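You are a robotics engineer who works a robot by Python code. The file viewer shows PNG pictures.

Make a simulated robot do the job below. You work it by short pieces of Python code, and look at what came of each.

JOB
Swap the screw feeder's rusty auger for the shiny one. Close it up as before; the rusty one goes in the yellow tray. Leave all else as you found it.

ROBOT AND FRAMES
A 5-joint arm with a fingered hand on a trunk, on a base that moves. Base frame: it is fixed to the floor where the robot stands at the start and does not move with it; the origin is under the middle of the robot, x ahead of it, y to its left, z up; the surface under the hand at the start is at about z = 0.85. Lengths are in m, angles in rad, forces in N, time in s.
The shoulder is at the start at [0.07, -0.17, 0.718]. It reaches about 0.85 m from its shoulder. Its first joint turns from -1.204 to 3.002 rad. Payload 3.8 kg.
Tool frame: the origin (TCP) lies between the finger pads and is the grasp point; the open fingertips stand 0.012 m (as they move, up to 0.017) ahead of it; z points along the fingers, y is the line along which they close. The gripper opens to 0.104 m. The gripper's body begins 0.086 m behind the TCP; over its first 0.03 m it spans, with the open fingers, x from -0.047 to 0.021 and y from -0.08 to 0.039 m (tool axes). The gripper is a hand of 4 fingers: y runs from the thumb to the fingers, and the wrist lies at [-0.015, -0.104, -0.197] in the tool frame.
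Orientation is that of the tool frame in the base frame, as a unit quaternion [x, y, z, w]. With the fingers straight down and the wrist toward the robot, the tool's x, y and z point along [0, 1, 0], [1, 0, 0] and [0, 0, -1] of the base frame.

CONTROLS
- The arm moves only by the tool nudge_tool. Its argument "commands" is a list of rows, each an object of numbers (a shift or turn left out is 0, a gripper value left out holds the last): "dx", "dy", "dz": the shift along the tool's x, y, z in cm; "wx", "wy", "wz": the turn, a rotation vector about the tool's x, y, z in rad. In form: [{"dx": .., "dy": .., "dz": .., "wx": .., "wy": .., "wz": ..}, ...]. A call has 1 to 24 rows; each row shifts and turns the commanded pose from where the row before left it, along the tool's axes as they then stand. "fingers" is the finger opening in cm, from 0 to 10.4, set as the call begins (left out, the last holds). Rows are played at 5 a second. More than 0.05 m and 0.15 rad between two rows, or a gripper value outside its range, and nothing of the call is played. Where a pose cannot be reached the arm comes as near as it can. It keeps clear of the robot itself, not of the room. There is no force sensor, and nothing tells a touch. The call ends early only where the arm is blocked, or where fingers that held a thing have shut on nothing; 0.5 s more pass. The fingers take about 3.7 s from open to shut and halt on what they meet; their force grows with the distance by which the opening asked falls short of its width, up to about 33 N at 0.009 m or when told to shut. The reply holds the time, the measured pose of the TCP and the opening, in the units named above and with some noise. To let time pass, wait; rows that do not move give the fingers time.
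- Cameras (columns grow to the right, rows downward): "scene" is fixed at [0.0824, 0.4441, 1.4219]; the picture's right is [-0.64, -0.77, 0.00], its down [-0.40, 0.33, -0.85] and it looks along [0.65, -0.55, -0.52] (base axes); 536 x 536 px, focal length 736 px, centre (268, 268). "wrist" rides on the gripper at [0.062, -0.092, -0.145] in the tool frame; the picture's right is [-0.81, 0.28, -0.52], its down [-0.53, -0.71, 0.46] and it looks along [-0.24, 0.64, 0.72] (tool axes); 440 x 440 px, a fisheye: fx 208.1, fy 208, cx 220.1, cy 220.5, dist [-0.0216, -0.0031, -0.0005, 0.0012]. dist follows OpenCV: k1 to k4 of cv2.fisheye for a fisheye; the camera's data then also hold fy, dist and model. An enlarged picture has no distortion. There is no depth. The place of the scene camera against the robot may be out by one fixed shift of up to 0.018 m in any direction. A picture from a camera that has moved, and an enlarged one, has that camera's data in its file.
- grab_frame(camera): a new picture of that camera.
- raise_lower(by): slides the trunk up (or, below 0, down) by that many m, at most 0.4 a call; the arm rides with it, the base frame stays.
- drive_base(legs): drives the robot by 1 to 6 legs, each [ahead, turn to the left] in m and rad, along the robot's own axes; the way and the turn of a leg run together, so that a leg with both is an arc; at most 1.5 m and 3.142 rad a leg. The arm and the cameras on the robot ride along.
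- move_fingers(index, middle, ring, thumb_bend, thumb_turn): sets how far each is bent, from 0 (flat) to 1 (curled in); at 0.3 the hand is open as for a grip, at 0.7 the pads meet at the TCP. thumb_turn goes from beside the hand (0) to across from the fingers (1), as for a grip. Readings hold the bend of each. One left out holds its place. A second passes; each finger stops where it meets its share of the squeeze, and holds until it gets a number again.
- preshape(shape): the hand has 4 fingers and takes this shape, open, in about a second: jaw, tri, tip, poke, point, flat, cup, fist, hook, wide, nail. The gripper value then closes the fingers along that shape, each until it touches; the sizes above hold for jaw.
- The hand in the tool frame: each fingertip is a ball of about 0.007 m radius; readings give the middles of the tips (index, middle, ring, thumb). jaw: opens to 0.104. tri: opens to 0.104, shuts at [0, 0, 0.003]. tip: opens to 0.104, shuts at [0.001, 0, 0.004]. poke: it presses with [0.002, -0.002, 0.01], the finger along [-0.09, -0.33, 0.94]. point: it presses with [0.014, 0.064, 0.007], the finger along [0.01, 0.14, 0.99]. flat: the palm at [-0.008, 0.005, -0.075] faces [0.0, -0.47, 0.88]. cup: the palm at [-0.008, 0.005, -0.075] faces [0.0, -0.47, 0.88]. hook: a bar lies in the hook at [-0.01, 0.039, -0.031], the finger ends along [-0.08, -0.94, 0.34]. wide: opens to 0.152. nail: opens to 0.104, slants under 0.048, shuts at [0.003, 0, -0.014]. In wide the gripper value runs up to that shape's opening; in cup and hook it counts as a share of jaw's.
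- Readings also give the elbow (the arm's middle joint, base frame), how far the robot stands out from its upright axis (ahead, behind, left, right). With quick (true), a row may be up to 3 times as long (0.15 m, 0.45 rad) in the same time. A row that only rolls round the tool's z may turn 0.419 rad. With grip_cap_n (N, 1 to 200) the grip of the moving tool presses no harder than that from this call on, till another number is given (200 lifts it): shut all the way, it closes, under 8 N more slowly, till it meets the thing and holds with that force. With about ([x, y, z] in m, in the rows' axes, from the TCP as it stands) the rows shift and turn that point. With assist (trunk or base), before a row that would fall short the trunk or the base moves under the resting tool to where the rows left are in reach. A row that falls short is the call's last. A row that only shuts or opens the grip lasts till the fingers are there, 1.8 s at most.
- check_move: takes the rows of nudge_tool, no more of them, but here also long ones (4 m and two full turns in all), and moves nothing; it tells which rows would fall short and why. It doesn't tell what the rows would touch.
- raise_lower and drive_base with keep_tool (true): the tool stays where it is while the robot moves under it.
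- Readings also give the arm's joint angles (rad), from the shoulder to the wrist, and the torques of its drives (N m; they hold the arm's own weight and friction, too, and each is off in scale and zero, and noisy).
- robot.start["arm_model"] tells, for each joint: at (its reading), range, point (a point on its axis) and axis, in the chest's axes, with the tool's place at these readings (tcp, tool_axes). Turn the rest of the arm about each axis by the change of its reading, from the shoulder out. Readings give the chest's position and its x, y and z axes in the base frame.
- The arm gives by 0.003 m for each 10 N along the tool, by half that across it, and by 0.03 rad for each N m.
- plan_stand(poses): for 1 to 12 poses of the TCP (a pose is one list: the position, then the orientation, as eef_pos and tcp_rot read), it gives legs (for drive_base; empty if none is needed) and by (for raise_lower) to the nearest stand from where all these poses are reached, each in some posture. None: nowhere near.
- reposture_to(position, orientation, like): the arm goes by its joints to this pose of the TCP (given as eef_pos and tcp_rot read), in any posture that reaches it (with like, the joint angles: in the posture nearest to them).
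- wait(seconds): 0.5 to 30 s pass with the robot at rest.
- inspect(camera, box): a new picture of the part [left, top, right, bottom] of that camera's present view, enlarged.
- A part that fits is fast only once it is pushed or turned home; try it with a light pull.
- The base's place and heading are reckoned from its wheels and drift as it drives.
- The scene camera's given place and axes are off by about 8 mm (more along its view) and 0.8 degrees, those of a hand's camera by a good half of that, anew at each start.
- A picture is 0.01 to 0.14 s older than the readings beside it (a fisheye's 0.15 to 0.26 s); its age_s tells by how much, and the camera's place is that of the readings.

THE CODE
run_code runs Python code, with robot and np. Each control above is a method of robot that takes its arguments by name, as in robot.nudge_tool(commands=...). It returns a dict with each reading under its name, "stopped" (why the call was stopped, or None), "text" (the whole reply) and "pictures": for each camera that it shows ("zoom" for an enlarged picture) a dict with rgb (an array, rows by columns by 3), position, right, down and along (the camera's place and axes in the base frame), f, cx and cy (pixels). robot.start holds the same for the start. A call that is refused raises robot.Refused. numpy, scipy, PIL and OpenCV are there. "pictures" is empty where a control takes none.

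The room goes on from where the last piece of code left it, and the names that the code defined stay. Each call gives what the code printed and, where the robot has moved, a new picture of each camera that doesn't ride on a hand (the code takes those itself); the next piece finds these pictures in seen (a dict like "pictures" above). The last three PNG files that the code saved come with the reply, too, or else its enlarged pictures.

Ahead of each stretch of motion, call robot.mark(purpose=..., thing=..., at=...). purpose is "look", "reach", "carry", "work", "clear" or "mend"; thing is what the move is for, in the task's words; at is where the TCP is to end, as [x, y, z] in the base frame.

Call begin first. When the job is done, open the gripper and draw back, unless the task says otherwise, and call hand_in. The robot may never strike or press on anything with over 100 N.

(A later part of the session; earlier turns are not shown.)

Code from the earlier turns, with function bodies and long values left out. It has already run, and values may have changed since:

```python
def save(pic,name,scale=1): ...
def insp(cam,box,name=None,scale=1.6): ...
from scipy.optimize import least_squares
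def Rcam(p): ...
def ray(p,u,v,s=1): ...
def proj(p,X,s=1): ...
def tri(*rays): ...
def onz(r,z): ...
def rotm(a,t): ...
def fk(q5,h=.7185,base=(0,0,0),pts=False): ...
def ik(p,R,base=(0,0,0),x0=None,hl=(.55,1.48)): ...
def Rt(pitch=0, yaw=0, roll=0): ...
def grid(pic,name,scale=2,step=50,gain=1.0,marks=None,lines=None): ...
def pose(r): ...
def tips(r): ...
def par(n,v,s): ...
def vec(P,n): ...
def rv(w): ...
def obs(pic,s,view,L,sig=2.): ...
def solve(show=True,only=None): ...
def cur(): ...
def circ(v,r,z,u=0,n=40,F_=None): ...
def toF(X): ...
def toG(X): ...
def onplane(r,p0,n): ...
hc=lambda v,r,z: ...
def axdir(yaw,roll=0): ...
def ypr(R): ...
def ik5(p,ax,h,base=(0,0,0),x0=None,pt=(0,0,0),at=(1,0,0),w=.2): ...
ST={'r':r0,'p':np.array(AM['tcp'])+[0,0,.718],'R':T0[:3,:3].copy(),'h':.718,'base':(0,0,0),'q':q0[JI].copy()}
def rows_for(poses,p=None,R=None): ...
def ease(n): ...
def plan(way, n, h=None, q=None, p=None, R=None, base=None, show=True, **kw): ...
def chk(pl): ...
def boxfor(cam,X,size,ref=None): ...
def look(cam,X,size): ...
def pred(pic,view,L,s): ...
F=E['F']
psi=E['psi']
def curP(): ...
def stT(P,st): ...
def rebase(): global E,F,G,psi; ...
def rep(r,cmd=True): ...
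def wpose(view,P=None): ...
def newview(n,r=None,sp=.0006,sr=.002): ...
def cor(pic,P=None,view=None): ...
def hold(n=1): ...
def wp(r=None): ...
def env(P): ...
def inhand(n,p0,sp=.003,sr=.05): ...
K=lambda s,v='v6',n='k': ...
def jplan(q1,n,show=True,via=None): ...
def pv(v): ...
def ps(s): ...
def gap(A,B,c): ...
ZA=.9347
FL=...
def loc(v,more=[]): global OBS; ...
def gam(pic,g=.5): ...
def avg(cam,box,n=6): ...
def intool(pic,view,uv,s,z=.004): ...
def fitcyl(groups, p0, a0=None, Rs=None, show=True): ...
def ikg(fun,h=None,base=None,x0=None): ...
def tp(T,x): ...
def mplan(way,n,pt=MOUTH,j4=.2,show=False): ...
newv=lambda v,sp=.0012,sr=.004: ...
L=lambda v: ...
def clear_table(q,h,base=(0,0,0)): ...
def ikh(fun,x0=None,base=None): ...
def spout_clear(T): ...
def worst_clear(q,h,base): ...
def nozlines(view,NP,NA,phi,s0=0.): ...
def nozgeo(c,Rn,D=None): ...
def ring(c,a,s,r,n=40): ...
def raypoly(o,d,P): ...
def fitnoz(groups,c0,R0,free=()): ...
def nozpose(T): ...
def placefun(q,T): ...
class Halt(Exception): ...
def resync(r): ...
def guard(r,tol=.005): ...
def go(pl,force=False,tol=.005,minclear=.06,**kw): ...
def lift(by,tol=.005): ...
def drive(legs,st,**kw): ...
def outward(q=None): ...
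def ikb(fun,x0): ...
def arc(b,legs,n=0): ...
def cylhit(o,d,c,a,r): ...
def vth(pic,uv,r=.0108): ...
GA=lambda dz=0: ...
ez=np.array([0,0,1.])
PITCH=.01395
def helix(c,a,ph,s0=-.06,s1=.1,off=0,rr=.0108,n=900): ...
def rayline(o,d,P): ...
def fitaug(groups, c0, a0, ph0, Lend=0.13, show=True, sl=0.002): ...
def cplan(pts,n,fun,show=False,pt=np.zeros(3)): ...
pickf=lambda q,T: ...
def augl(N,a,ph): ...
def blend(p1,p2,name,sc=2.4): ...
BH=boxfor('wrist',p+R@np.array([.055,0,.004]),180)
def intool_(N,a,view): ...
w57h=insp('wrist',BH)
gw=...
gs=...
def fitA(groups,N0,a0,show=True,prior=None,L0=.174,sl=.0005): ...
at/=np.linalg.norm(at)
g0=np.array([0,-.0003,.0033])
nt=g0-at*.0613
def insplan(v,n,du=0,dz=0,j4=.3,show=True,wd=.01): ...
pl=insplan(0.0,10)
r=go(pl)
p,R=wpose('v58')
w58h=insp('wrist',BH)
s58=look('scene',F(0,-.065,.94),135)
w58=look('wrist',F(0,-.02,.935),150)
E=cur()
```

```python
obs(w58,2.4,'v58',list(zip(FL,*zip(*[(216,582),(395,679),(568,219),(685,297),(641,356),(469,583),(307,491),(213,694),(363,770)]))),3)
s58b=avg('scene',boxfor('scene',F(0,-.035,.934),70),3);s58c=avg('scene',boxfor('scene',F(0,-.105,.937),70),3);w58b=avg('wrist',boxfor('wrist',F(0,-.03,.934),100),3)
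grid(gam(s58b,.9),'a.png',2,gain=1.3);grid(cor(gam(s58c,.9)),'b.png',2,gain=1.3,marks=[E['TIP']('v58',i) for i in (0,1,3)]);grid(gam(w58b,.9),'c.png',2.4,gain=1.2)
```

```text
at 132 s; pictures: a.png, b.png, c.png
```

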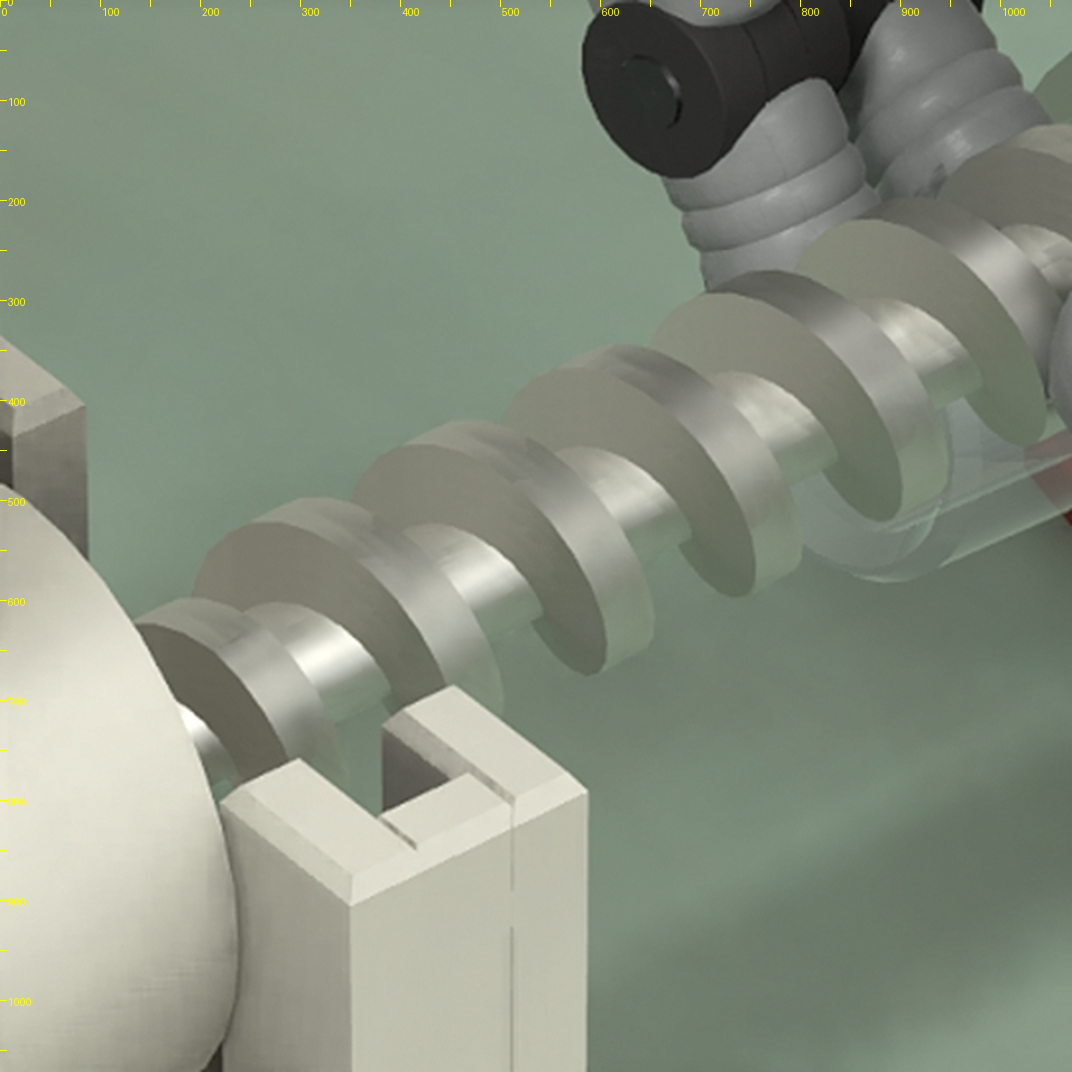

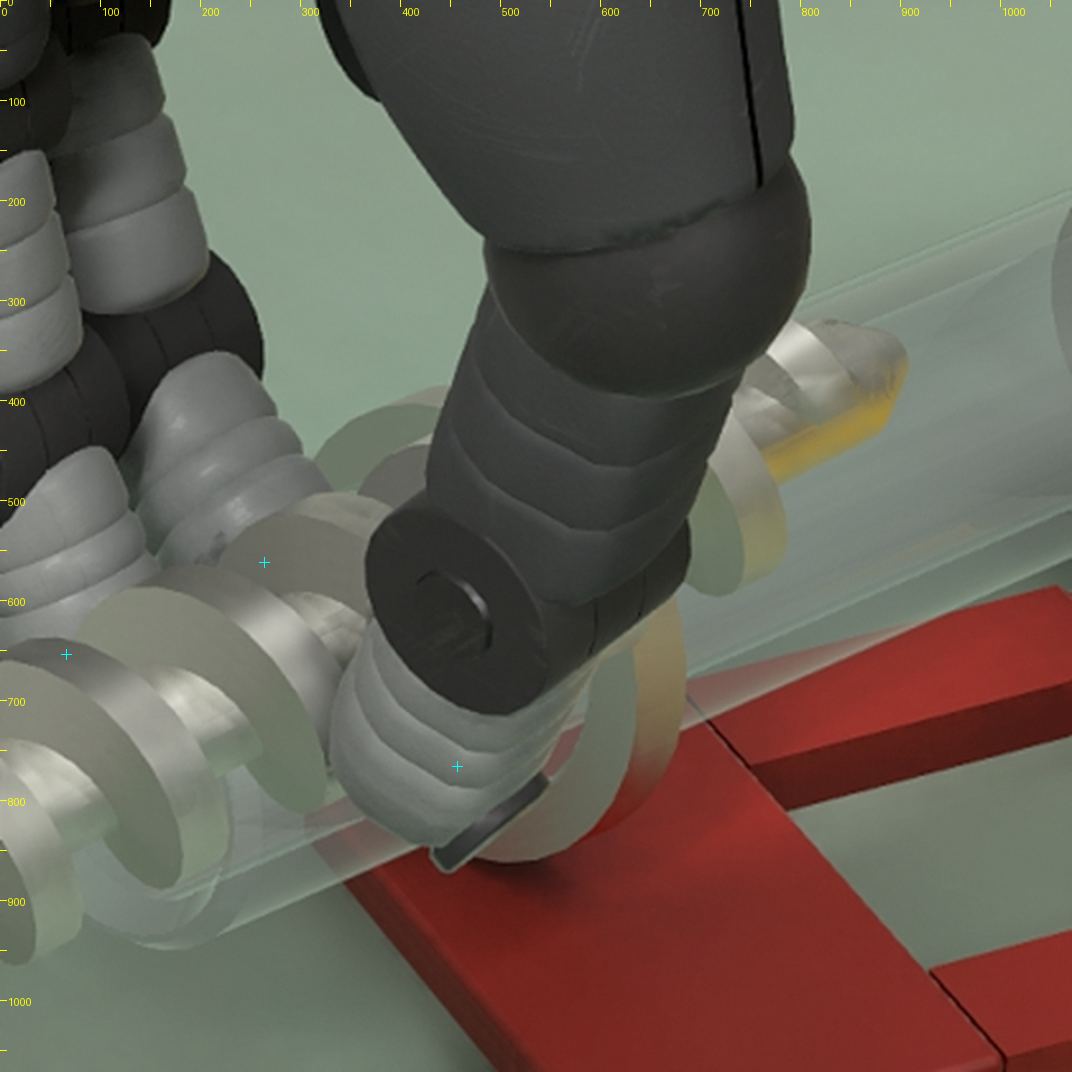

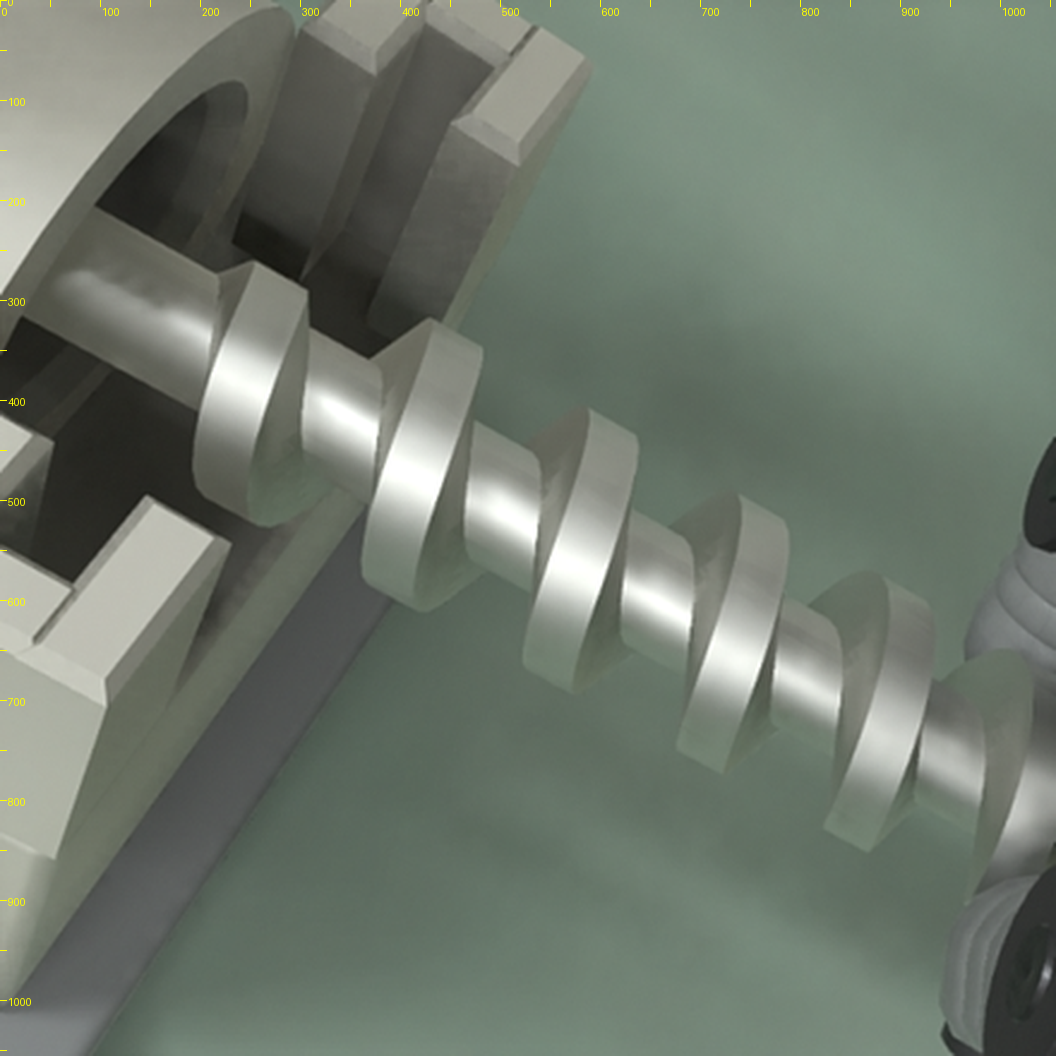

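```python
obs(s58c,2,'v58',[('TIP("v58",3)',437,740)],12);loc('v58');p,R=wpose('v58')
pred(s58b,'v58',FL[:2]+FL[5:7],2)
gw=[(w58b,'v58',2.4,dict(s=[(120,220),(200,263),(50,332),(170,394)],f=[(458,333),(614,422),(762,508),(905,589),(220,505),(390,597),(548,680),(700,761),(846,841)],hf=[(268,390),(440,470),(595,570),(747,660),(903,730)],hr=[(207,390),(382,470),(540,570),(696,660),(855,730)]))]
gs=[(s58b,'v58',2,dict(f=[(275,505),(435,426),(592,349),(742,276),(890,200),(625,662),(775,583),(915,509)],hr=[(400,615),(565,550),(720,475),(866,400),(1010,325)])),(s58c,'v58',2,dict(nose=[(892,334),(908,362)],s=[(810,469),(860,446)],f=[(758,583)],hr=[(725,500)]))]
N58,a58,ph58=fitA(gw+gs,p+R@nt,R@at,prior=lambda c,a:[((R.T@(c-p))[0]+.0613)/.0005]);n_,a_=intool_(N58,a58,'v58');print([toF(N58+a58*t) for t in (.06,.141,.174)])
```

```text
b8x=-0.0023±0.0002; b8y=0.0021±0.0014; b8t=0.0025±0.0023
rms 0.49410924749233465
true tcp F [-0.0003 -0.0802  0.9407] [-0.6351 -2.3737  1.6611] cmd F [-0.0013 -0.0797  0.9408] [-0.3608 -1.9584  1.4274]
[('F(-pw,pb,pz)', 351, 906), ('F(-pw,-pb,pz)', 588, 791), ('F(-pi,-pb,pz)', 457, 691), ('F(-pi,pb,pz)', 221, 803)]
nose F [ 0.0001 -0.1424  0.9399] yaw-psi,roll [ 0.76 -2.2 ] ph -0.50 L 0.1740 cost 12.8 [ 0.1  0.3  0.5  0.3 -0.3 -0.3 -0.4 -0.4  0.1  0.2  0.  -0.   0.1 -0.2 -0.2 -0.1  0.1 -0.  -0.1 -0.2 -0.1 -0.  -0.2  0.6  0.4  0.2 -0.   0.  -0.5 -0.4 -0.4
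  0.2  0.2  0.   0.2  0.2  0.   0.2  0.   0.3 -0.1  0.3  0.  -0.5]
nose [-0.0622 -0.0005 -0.001 ] dir [0.9977 0.0022 0.0674] deg yaw 0.13 droop 3.86 at x=0 [ 0.     -0.0004  0.0032]
[array([-0.0007, -0.0825,  0.9376]), array([-0.0018, -0.0015,  0.9345]), array([-0.0022,  0.0315,  0.9332])]
at 132 s; pictures: none, as the robot has not moved
```

```python
nt=ST['R'].T@(N58-ST['p']);at=ST['R'].T@a58
pl=insplan(.043,8,j4=.3,wd=.03);r=go(pl);print(r['fingertips'])
newview('v59');newv('v59');p,R=wpose('v59')
w59h=insp('wrist',BH);blend(w58h,w59h,'c.png')
s59=avg('scene',boxfor('scene',F(0,-.047,.94),90),3);w59=avg('wrist',boxfor('wrist',F(0,-.012,.938),120),3);E=cur()
grid(cor(gam(s59,.8)),'a.png',2,marks=[E['TIP']('v59',i) for i in (0,1,3)]);grid(gam(w59,.8),'b.png',2.4);pred(w59,'v59',FL,2.4);pred(s59,'v59',[f'TIP("v59",{i})' for i in (0,1,3)],2)
```

```text
[ 0.5701 -0.0382  0.9389] [-0.4 -3.2  2.8] [ 2.1696 -0.1521  0.41   -1.9396  0.2263] 0.090
  [ 0.571  -0.033   0.9389] [-0.1 -3.2  2.9] [ 2.1714 -0.1603  0.4046 -1.9303  0.2343] 0.091
  [ 0.572  -0.0267  0.9388] [ 0.3 -3.1  2.9] [ 2.1741 -0.1701  0.3969 -1.9185  0.244 ] 0.092
  [ 0.5727 -0.0199  0.9388] [ 0.6 -3.   3. ] [ 2.1771 -0.1809  0.389  -1.9073  0.2545] 0.093
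  [ 0.5731 -0.013   0.9387] [ 0.9 -3.   3.1] [ 2.1805 -0.1917  0.3809 -1.8967  0.2652] 0.095
  [ 0.5735 -0.0067  0.9386] [ 1.2 -2.9  3.1] [ 2.184  -0.2017  0.3725 -1.8862  0.275 ] 0.096
  [ 0.5738 -0.0014  0.9385] [ 1.5 -2.9  3.2] [ 2.1872 -0.21    0.3649 -1.8769  0.2833] 0.098
  [0.574  0.0024 0.9385] [ 1.7 -2.8  3.2] [ 2.1897 -0.2159  0.3592 -1.8701  0.289 ] 0.099
t 134.0 stop None | tcp [0.5743 0.003  0.9384] F [-0.0008 -0.0347  0.9384] pyr [ 1.44 -3.47  3.21] | err mm [ 0.3  0.7 -0.1] deg [ 0.02  0.26 -0.6 ]
   q [ 2.199 -0.216  0.333 -1.859  0.3  ] chest [-0.0358, 0.0178, 0.7019] h 0.7 gap 0.0135 tq [15.78  2.04  0.69  6.55 -0.09  0.7   0.  ]
   elbow clear 0.102
[[0.0104, 0.0141, 0.0042], [-0.0089, 0.0137, 0.0035], [-0.0252, -0.0047, -0.0649], [-0.0001, -0.0162, 0.0016]]
[('F(-pw,pb,pz)', 209, 683), ('F(-pw,-pb,pz)', 434, 797), ('F(pw,pb,pz)', 519, 116), ('F(pw,-pb,pz)', 679, 213), ('F(pi,-pb,pz)', 640, 305), ('F(-pi,-pb,pz)', 496, 649), ('F(-pi,pb,pz)', 288, 538), ('F(-pw,pb,bz)', 120, 801), ('F(-pw,-pb,bz)', 314, 895)]
[('TIP("v59",0)', 261, 604), ('TIP("v59",1)', 426, 535), ('TIP("v59",3)', 562, 714)]
at 134 s; pictures: scene, c.png, a.png, b.png
```

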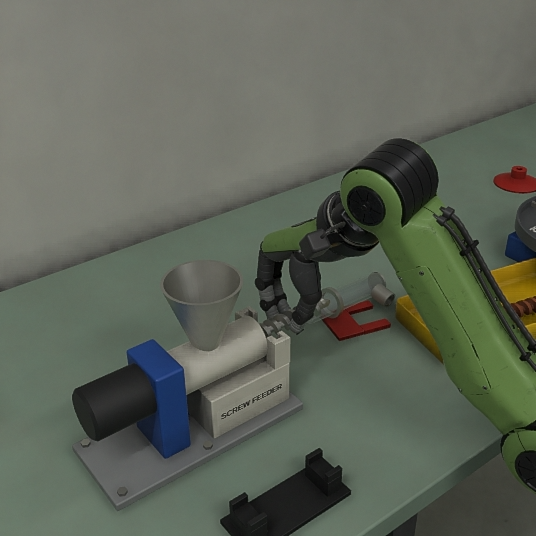

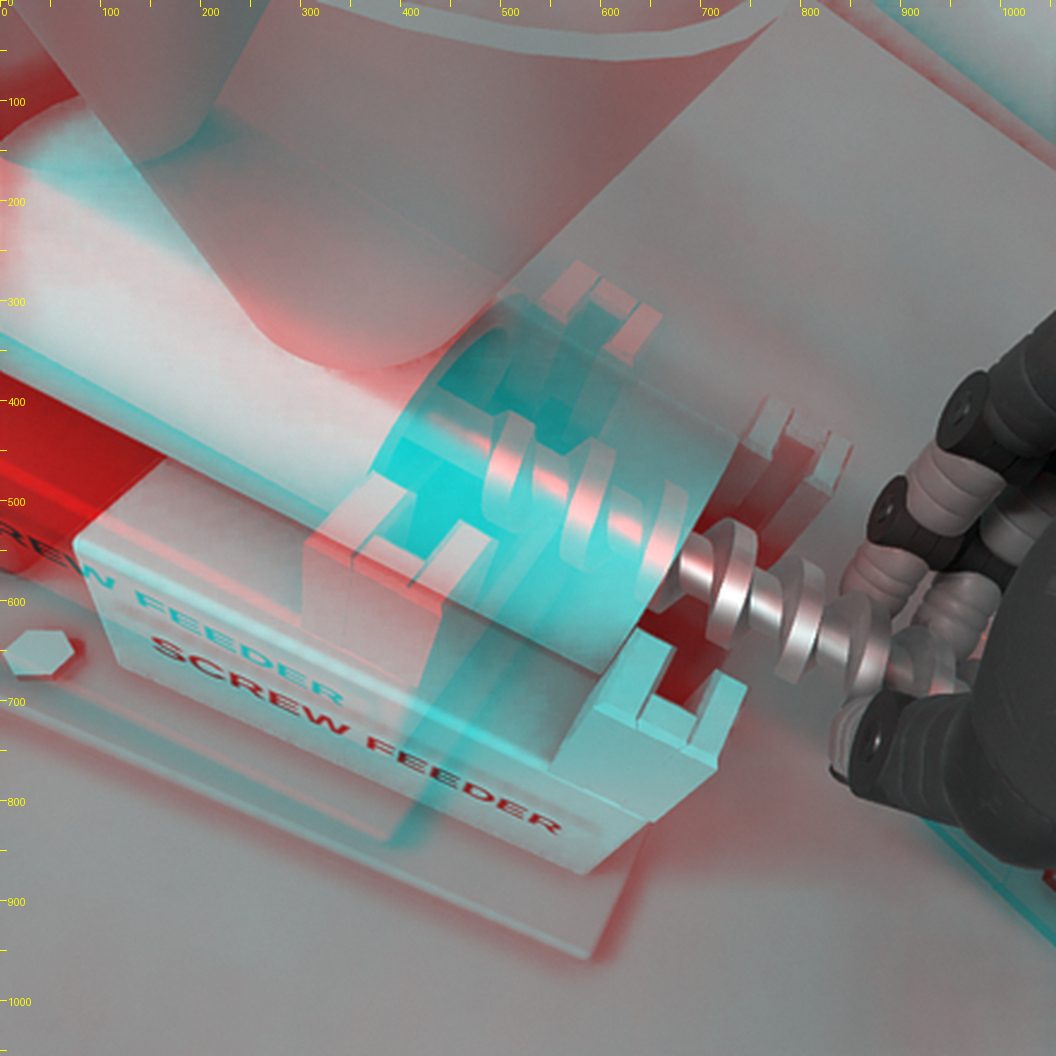

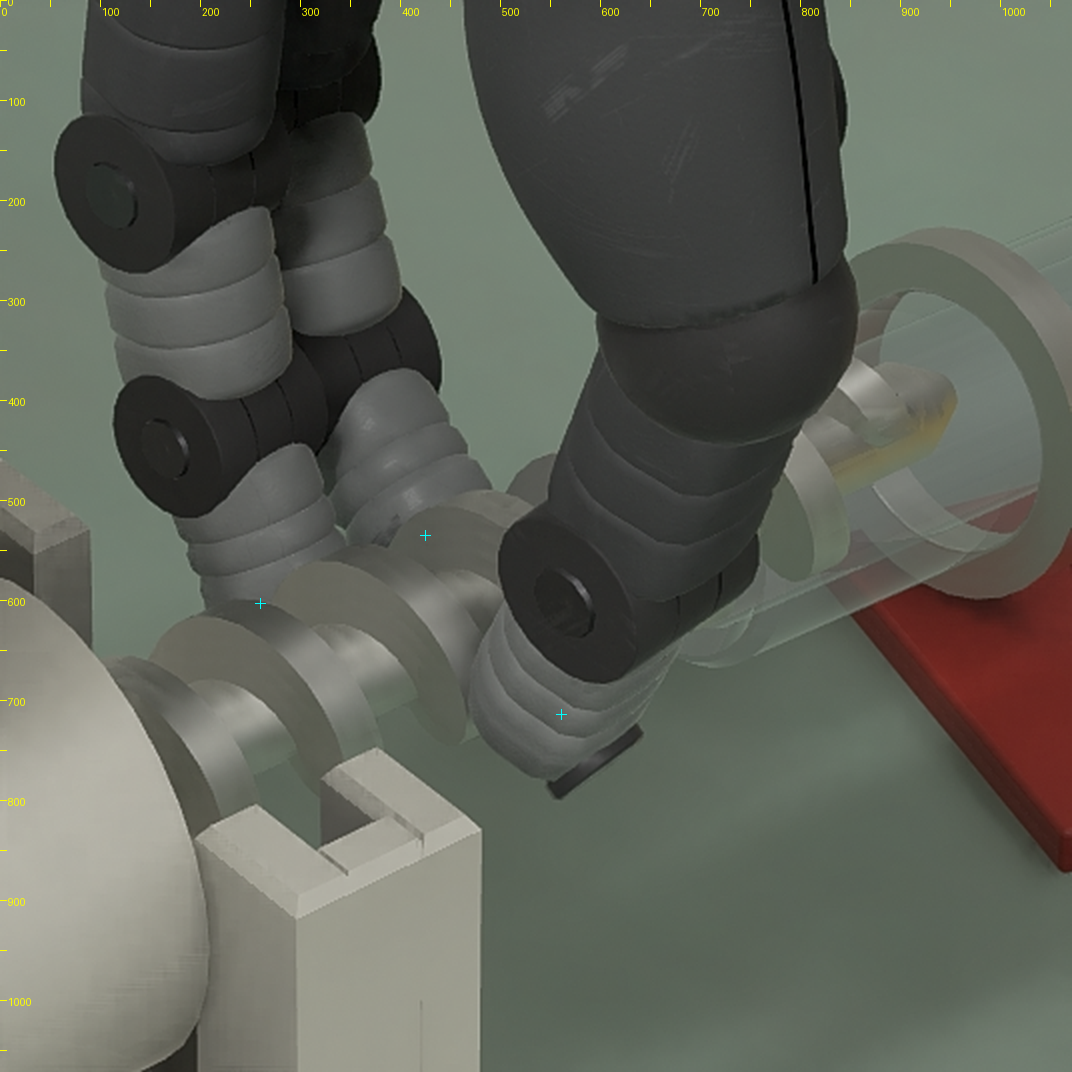

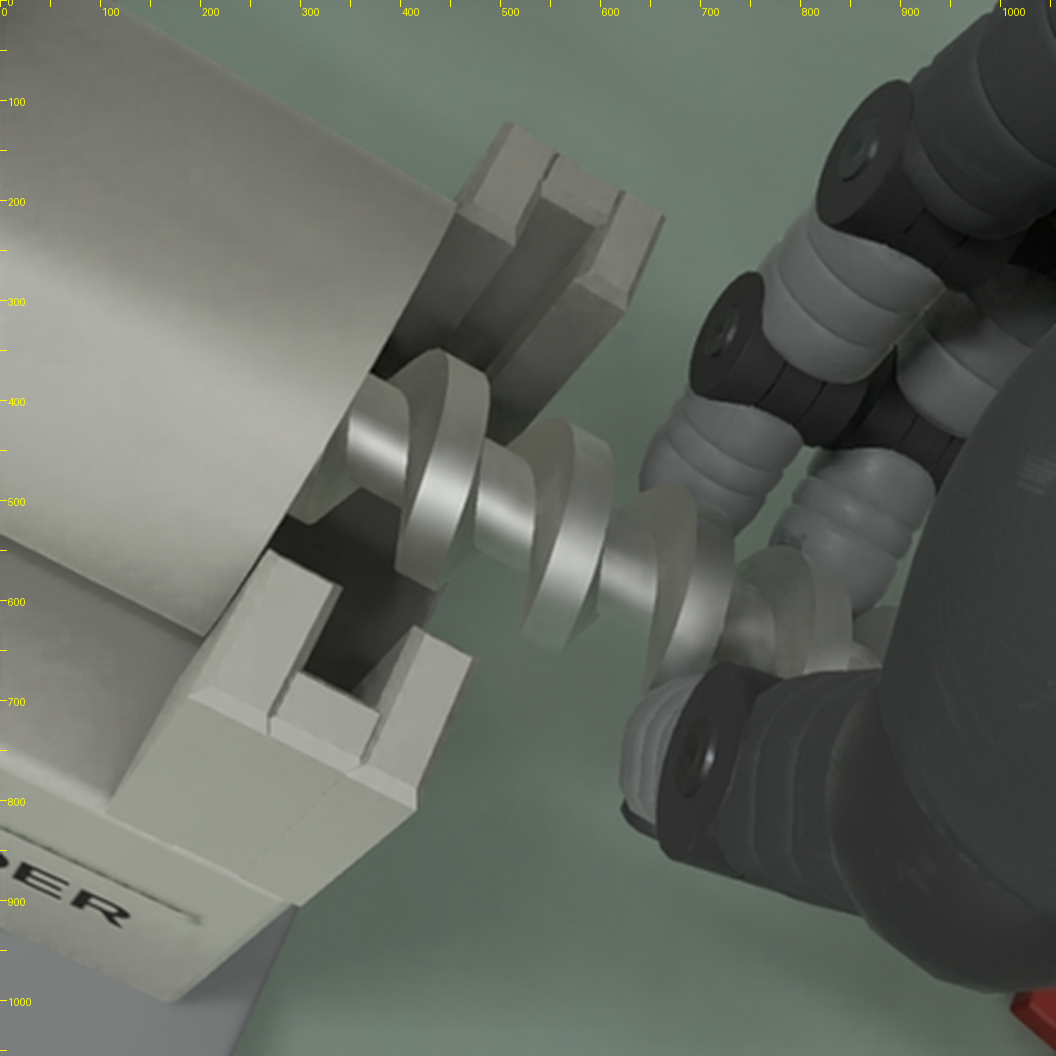

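```python
obs(w59,2.4,'v59',[(FL[i],*uv) for i,uv in ((0,(190,695)),(1,(417,808)),(2,(509,122)),(3,(666,217)),(4,(626,309)),(5,(478,659)),(6,(270,548)),(7,(106,810)),(8,(300,906)))],3)
obs(s59,2,'v59',[('TIP("v59",3)',555,697)],10);loc('v59');p,R=wpose('v59')
gw=[(w59,'v59',2.4,dict(f=[(468,362),(592,434),(416,579),(543,645)],hf=[(466,490),(590,555),(712,620)],hr=[(420,490),(548,555),(674,620)]))]
gs=[(s59,'v59',2,dict(f=[(225,603),(342,548),(458,493),(825,570)],hr=[(200,752),(320,695),(437,640),(800,505)],nose=[(944,376),(958,400)],s=[(870,477),(910,459)]))]
def pri(c,a):
    n=R.T@(c-p);d=R.T@a;g=n-d*n[0]/d[0];return np.r_[(n[0]-n_[0])/.0005,(g[1:]-[-.0004,.0032])/.0005,(d-a_)[1:]/.015]
N59,a59,ph59=fitA(gw+gs,p+R@n_,R@a_,prior=pri);intool_(N59,a59,'v59');print([toF(N59+a59*t) for t in (.06,.141,.174)]);print([toF(p+R@(n_+a_*t)) for t in (.06,.141,.174)])
for nm,uw,us in (('idx DIP',(722,335),(165,448)),('thumb IP',(695,760),(565,603))):
    X=tri(ray(cor(w59),*uw,2.4),ray(cor(s59),*us,2));print(nm,toF(X[0]),R.T@(X[0]-p),X[1])
```

```text
b8x=-0.0023±0.0001; b8y=0.0022±0.0012; b8t=0.0023±0.0020
rms 0.4777557385391784
true tcp F [ 0.0004 -0.0355  0.9389] [ 1.3401 -3.5297  3.2601] cmd F [-0.0011 -0.0353  0.9385] [ 1.7027 -2.8572  3.2039]
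nose F [-0.0001 -0.0982  0.9367] yaw-psi,roll [ 0.01 -0.65] ph -0.46 L 0.1740 cost 5.8 [-0.1 -0.3 -0.2 -0.2 -0.2  0.2  0.4 -0.1  0.2  0.2 -0.  -0.  -0.   0.  -0.7 -0.4 -0.1  0.2  0.2  0.  -0.1 -0.   0.  -0.3 -0.1 -0.2 -0.2  0. ]
nose [-0.0627 -0.0002 -0.0014] dir [ 0.9977 -0.0071  0.0681] deg yaw -0.41 droop 3.91 at x=0 [ 0.     -0.0006  0.0029]
[array([-0.0001, -0.0382,  0.936 ]), array([-0.0001,  0.0428,  0.9351]), array([-0.0002,  0.0758,  0.9347])]
[array([ 0.0001, -0.0377,  0.9357]), array([0.0008, 0.0433, 0.9348]), array([0.0011, 0.0763, 0.9345])]
idx DIP [ 0.0216 -0.0194  0.9507] [ 0.0169  0.0213 -0.0104] [0.0004, 0.0004]
thumb IP [-0.0264 -0.028   0.9568] [ 0.0084 -0.0264 -0.0181] [0.0003, 0.0003]
at 134 s; pictures: none, as the robot has not moved
```

```python
nt=ST['R'].T@(N59-ST['p']);at=ST['R'].T@a59
robot.mark(purpose='work',thing='shiny auger',at=[float(x) for x in F(0,-.024,.939)])
BS=boxfor('scene',F(0,-.04,.94),90);BW=boxfor('wrist',p+R@np.array([.018,0,.002]),120);w59k=insp('wrist',BW);s59k=insp('scene',BS)
rt=nt+at*.141;X0=tp(fk(ST['q'],ST['h'],ST['base']),rt)
pl=cplan([X0+.0092*axdir(psi)],5,lambda q,T,t:np.r_[.1*(T[:3,:3]@at-a59),.002*(q[2]-.34)],show=True,pt=rt);r=go(pl);print(r['fingertips'])
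newview('v60');newv('v60');p,R=wpose('v60')
w60k=insp('wrist',BW);s60k=insp('scene',BS);blend(w59k,w60k,'c.png');E=cur()
grid(cor(gam(s60k,.8)),'a.png',2,marks=[N59,N59+.0092*a59]);grid(gam(w60k,.8),'b.png',2.4);pred(w60k,'v60',FL,2.4)
```

```text
[0.5741 0.0038 0.9385] [ 1.8 -2.9  3.2] [ 2.1918 -0.2181  0.3545 -1.8664  0.2912] 0.100
  [0.5742 0.0058 0.9385] [ 1.9 -2.8  3.2] [ 2.1946 -0.2214  0.3482 -1.8613  0.2944] 0.101
  [0.5743 0.0081 0.9385] [ 2.  -2.8  3.2] [ 2.1978 -0.225   0.3413 -1.8554  0.298 ] 0.102
  [0.5744 0.0102 0.9385] [ 2.1 -2.8  3.2] [ 2.2007 -0.2283  0.3349 -1.8501  0.3012] 0.103
  [0.5745 0.0116 0.9385] [ 2.2 -2.8  3.2] [ 2.2026 -0.2306  0.3306 -1.8464  0.3034] 0.104
t 135.4 stop None | tcp [0.5752 0.013  0.9389] F [-0.0005 -0.0246  0.9389] pyr [ 1.68 -3.22  3.62] | err mm [0.7 1.5 0.4] deg [ 0.44  0.46 -0.37]
   q [ 2.187 -0.23   0.353 -1.861  0.314] chest [-0.0359, 0.0167, 0.7038] h 0.7 gap 0.0135 tq [16.48  2.38  1.01  6.19 -0.06  0.7   0.05]
   elbow clear 0.098
[[0.0104, 0.0141, 0.0042], [-0.0089, 0.0137, 0.0035], [-0.0252, -0.0047, -0.0649], [-0.0001, -0.0162, 0.0016]]
[('F(-pw,pb,pz)', 279, 705), ('F(-pw,-pb,pz)', 498, 816), ('F(pw,pb,pz)', 558, 134), ('F(pw,-pb,pz)', 714, 229), ('F(pi,-pb,pz)', 680, 321), ('F(-pi,-pb,pz)', 552, 668), ('F(-pi,pb,pz)', 350, 560), ('F(-pw,pb,bz)', 178, 815), ('F(-pw,-pb,bz)', 366, 907)]
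at 135 s; pictures: scene, c.png, a.png, b.png
```

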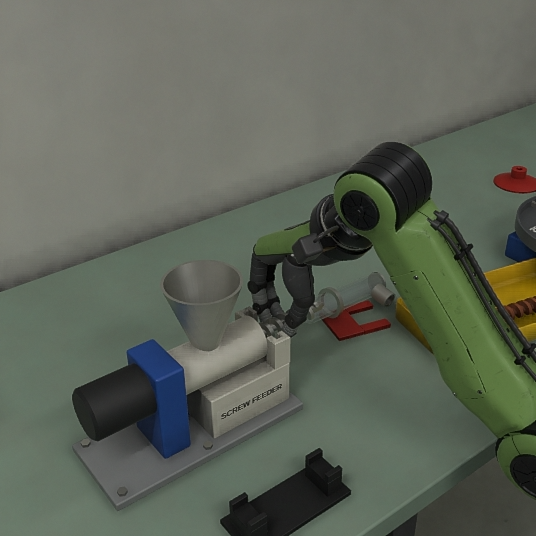

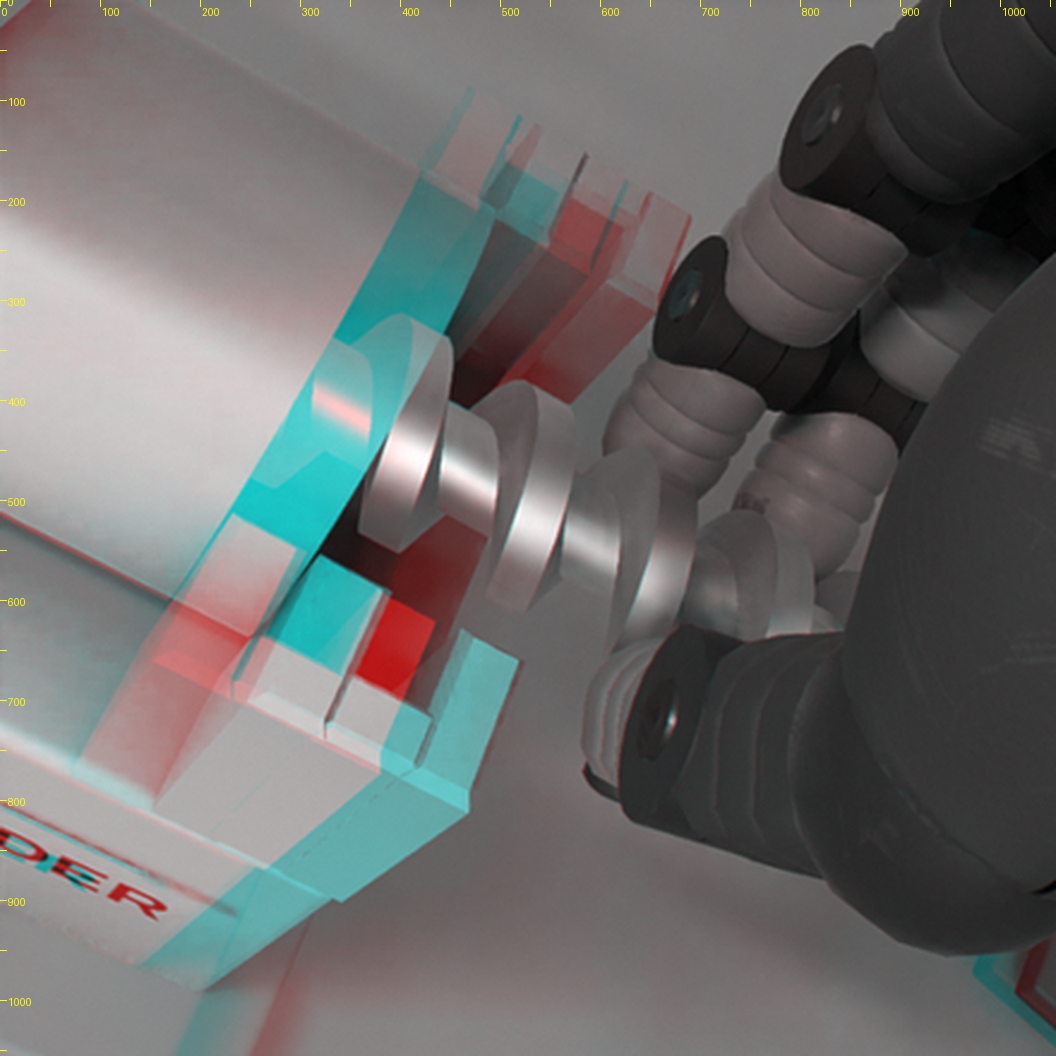

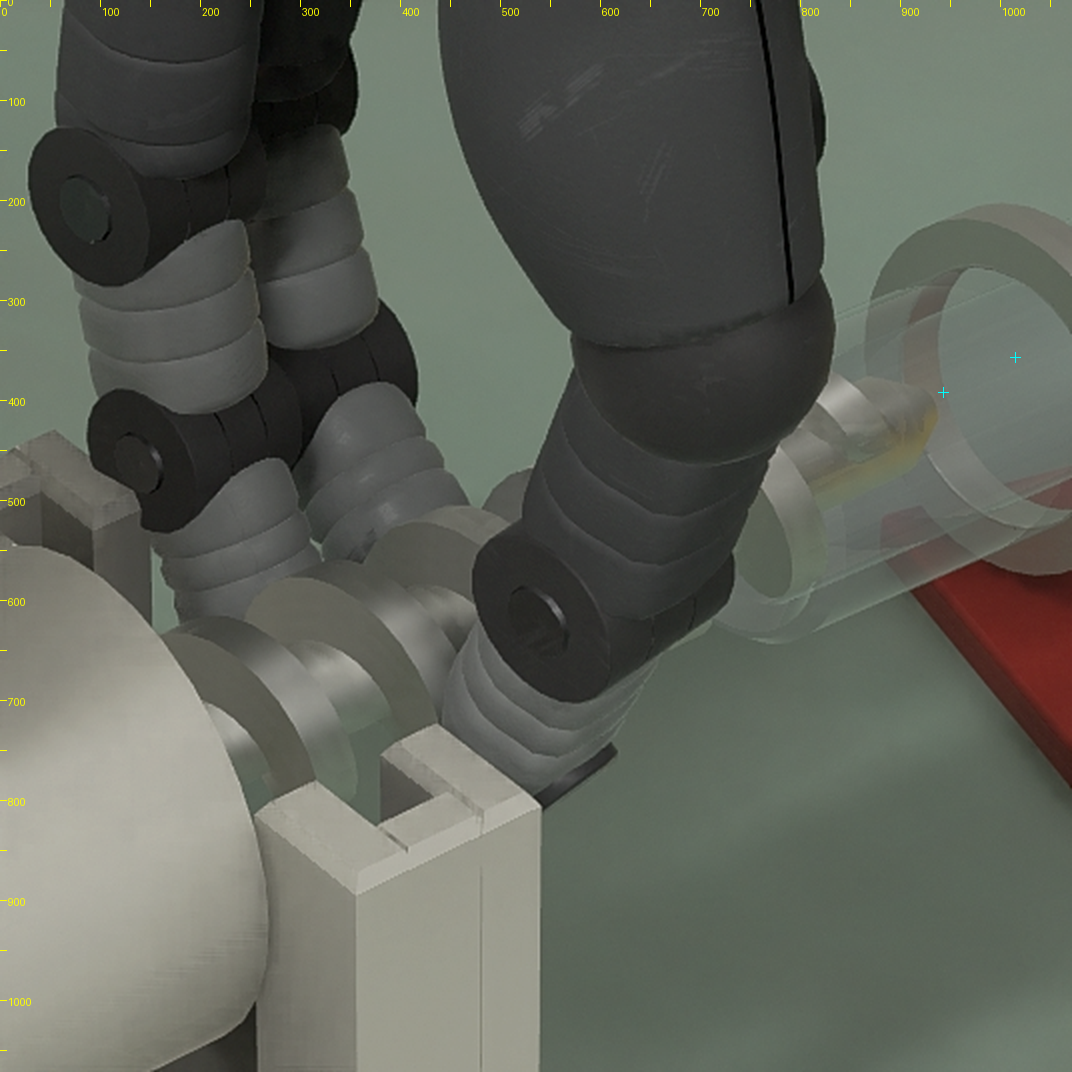

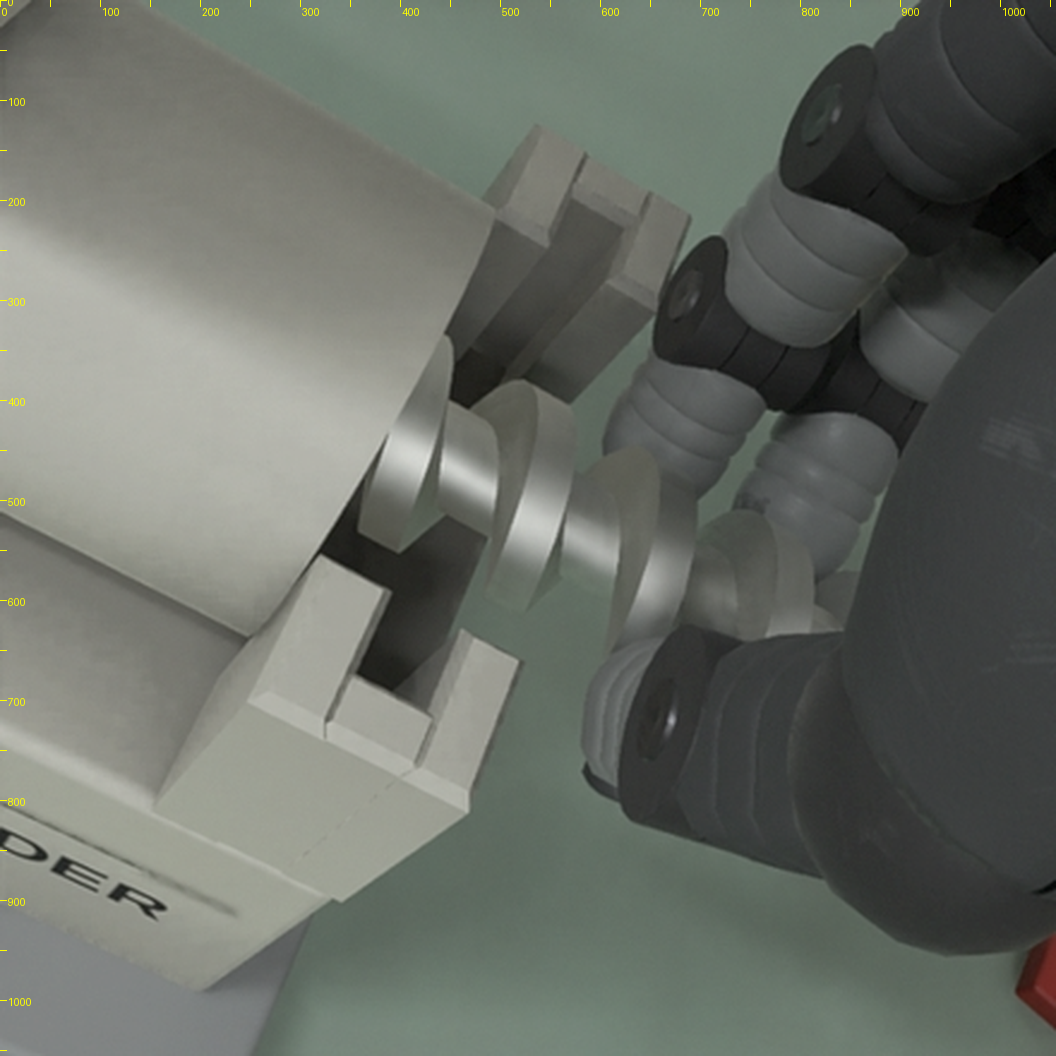

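```python
T=fk(ST['q'],ST['h'],ST['base']);X0=tp(T,rt);gp=nt+at*.0627;G0=tp(T,gp);fu=F(1,0,0)-F(0,0,0);fv=axdir(psi);dn=-.899*fu+.438*ez
def st_(dv,off):
    q,f=ikg(lambda q,T:np.r_[(tp(T,rt)-X0-dv*fv-.0005*dn*off/.005),(tp(T,gp)-G0)@dn-off,.03*((tp(T,gp)-G0)@np.cross(dn,fv)),.002*(q[2]-.15)]);T=fk(q,ST['h'],ST['base'])
    print(q,np.degrees(ypr(T[:3,:3])).round(1),[toF(tp(T,nt+at*t)).round(4) for t in (.0627,.098,.141,.174)]);return q
q1=st_(.0015,.004);q2=st_(.0062,.0052)
```

```text
[ 2.2943 -0.2379  0.1424 -1.7729  0.3604] [ 1.  -6.1  3.7] [array([-0.0048, -0.0247,  0.9355]), array([-0.0029,  0.0106,  0.9354]), array([-0.0005,  0.0535,  0.9353]), array([0.0013, 0.0865, 0.9352])]
[ 2.2967 -0.2455  0.1377 -1.7761  0.3936] [ 0.6 -7.3  4.5] [array([-0.0066, -0.0198,  0.9345]), array([-0.0039,  0.0154,  0.9349]), array([-0.0006,  0.0582,  0.9354]), array([0.0019, 0.0911, 0.9357])]
at 135 s; pictures: none, as the robot has not moved
```

```python
def st_(dv,off,j4):
    q,f=ikg(lambda q,T:np.r_[(tp(T,rt)-X0-dv*fv-.0005*dn*off/.005),(tp(T,gp)-G0)@dn-off,.02*(q[2]-j4)]);T=fk(q,ST['h'],ST['base'])
    print(q,np.degrees(ypr(T[:3,:3])).round(1),[toF(tp(T,nt+at*t)).round(4) for t in (.0627,.098,.141,.174)]);return q
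def qplan(qs): 
    Ts=[fk(q,ST['h'],ST['base']) for q in qs];return dict(poses=[(T[:3,3],T[:3,:3]) for T in Ts],q=qs[-1],qs=qs,e=0)
qs=[st_(*x) for x in ((0,.001,.29),(.0002,.0022,.24),(.0006,.0034,.19),(.0013,.0044,.15),(.0025,.005,.13),(.004,.005,.12),(.0054,.005,.11),(.0063,.005,.11))]
r=go(qplan(qs));print(r['fingertips'])
newview('v61');newv('v61');p,R=wpose('v61')
w61k=insp('wrist',BW);s61k=insp('scene',BS);blend(w60k,w61k,'c.png');E=cur()
grid(cor(gam(s61k,.8)),'a.png',2,marks=[ST['p']+ST['R']@nt]);grid(gam(w61k,.8),'b.png',2.4);pred(w61k,'v61',FL,2.4)
```

```text
[ 2.2223 -0.2314  0.29   -1.834   0.3176] [ 1.7 -3.7  3.4] [array([-0.0013, -0.0263,  0.9358]), array([-0.0008,  0.009 ,  0.9355]), array([-0.0002,  0.052 ,  0.9352]), array([0.0002, 0.085 , 0.9349])]
[ 2.2465 -0.2329  0.24   -1.8168  0.335 ] [ 1.2 -4.7  3.6] [array([-0.0028, -0.026 ,  0.9356]), array([-0.0017,  0.0092,  0.9354]), array([-0.0003,  0.0522,  0.9352]), array([0.0007, 0.0852, 0.935 ])]
[ 2.271  -0.235   0.19   -1.7979  0.353 ] [ 0.9 -5.7  3.8] [array([-0.0042, -0.0256,  0.9354]), array([-0.0025,  0.0097,  0.9353]), array([-0.0005,  0.0526,  0.9353]), array([0.0011, 0.0856, 0.9352])]
[ 2.2906 -0.2373  0.15   -1.7818  0.3693] [ 0.7 -6.5  4. ] [array([-0.0055, -0.0248,  0.9351]), array([-0.0032,  0.0104,  0.9352]), array([-0.0005,  0.0533,  0.9353]), array([0.0015, 0.0863, 0.9354])]
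[ 2.3005 -0.2399  0.13   -1.7734  0.3813] [ 0.6 -7.1  4.2] [array([-0.0062, -0.0236,  0.9349]), array([-0.0037,  0.0116,  0.9351]), array([-0.0006,  0.0545,  0.9353]), array([0.0018, 0.0874, 0.9355])]
[ 2.3054 -0.2427  0.12   -1.7654  0.3831] [ 0.8 -7.   4.1] [array([-0.0062, -0.0221,  0.9349]), array([-0.0037,  0.0131,  0.9351]), array([-0.0006,  0.056 ,  0.9353]), array([0.0018, 0.0889, 0.9355])]
[ 2.3103 -0.2452  0.11   -1.7574  0.3846] [ 0.9 -7.   4.1] [array([-0.0062, -0.0207,  0.935 ]), array([-0.0037,  0.0145,  0.9352]), array([-0.0006,  0.0574,  0.9353]), array([0.0018, 0.0903, 0.9355])]
[ 2.3103 -0.2467  0.11   -1.7564  0.3865] [ 1.  -7.   4.1] [array([-0.0062, -0.0198,  0.935 ]), array([-0.0037,  0.0154,  0.9351]), array([-0.0006,  0.0583,  0.9353]), array([0.0018, 0.0912, 0.9355])]
t 137.2 stop None | tcp [0.5661 0.0182 0.9391] F [-0.0099 -0.02    0.9391] pyr [ 0.92 -7.46  4.53] | err mm [-2.8 -0.2  1.7] deg [ 0.4   0.02 -0.43]
   q [ 2.309 -0.246  0.117 -1.763  0.396] chest [-0.0357, 0.0186, 0.701] h 0.7 gap 0.0134 tq [14.91  1.45  1.21  6.15 -0.09  0.98  0.08]
   elbow clear 0.139
[[0.008, 0.0132, 0.0039], [-0.0089, 0.0137, 0.0035], [-0.0252, -0.0047, -0.0649], [-0.0001, -0.0162, 0.0016]]
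[('F(-pw,pb,pz)', 379, 670), ('F(-pw,-pb,pz)', 591, 760), ('F(pw,pb,pz)', 586, 102), ('F(pw,-pb,pz)', 741, 184), ('F(pi,-pb,pz)', 717, 276), ('F(-pi,-pb,pz)', 629, 617), ('F(-pi,pb,pz)', 431, 528), ('F(-pw,pb,bz)', 274, 779), ('F(-pw,-pb,bz)', 459, 853)]
at 137 s; pictures: scene, c.png, a.png, b.png
```

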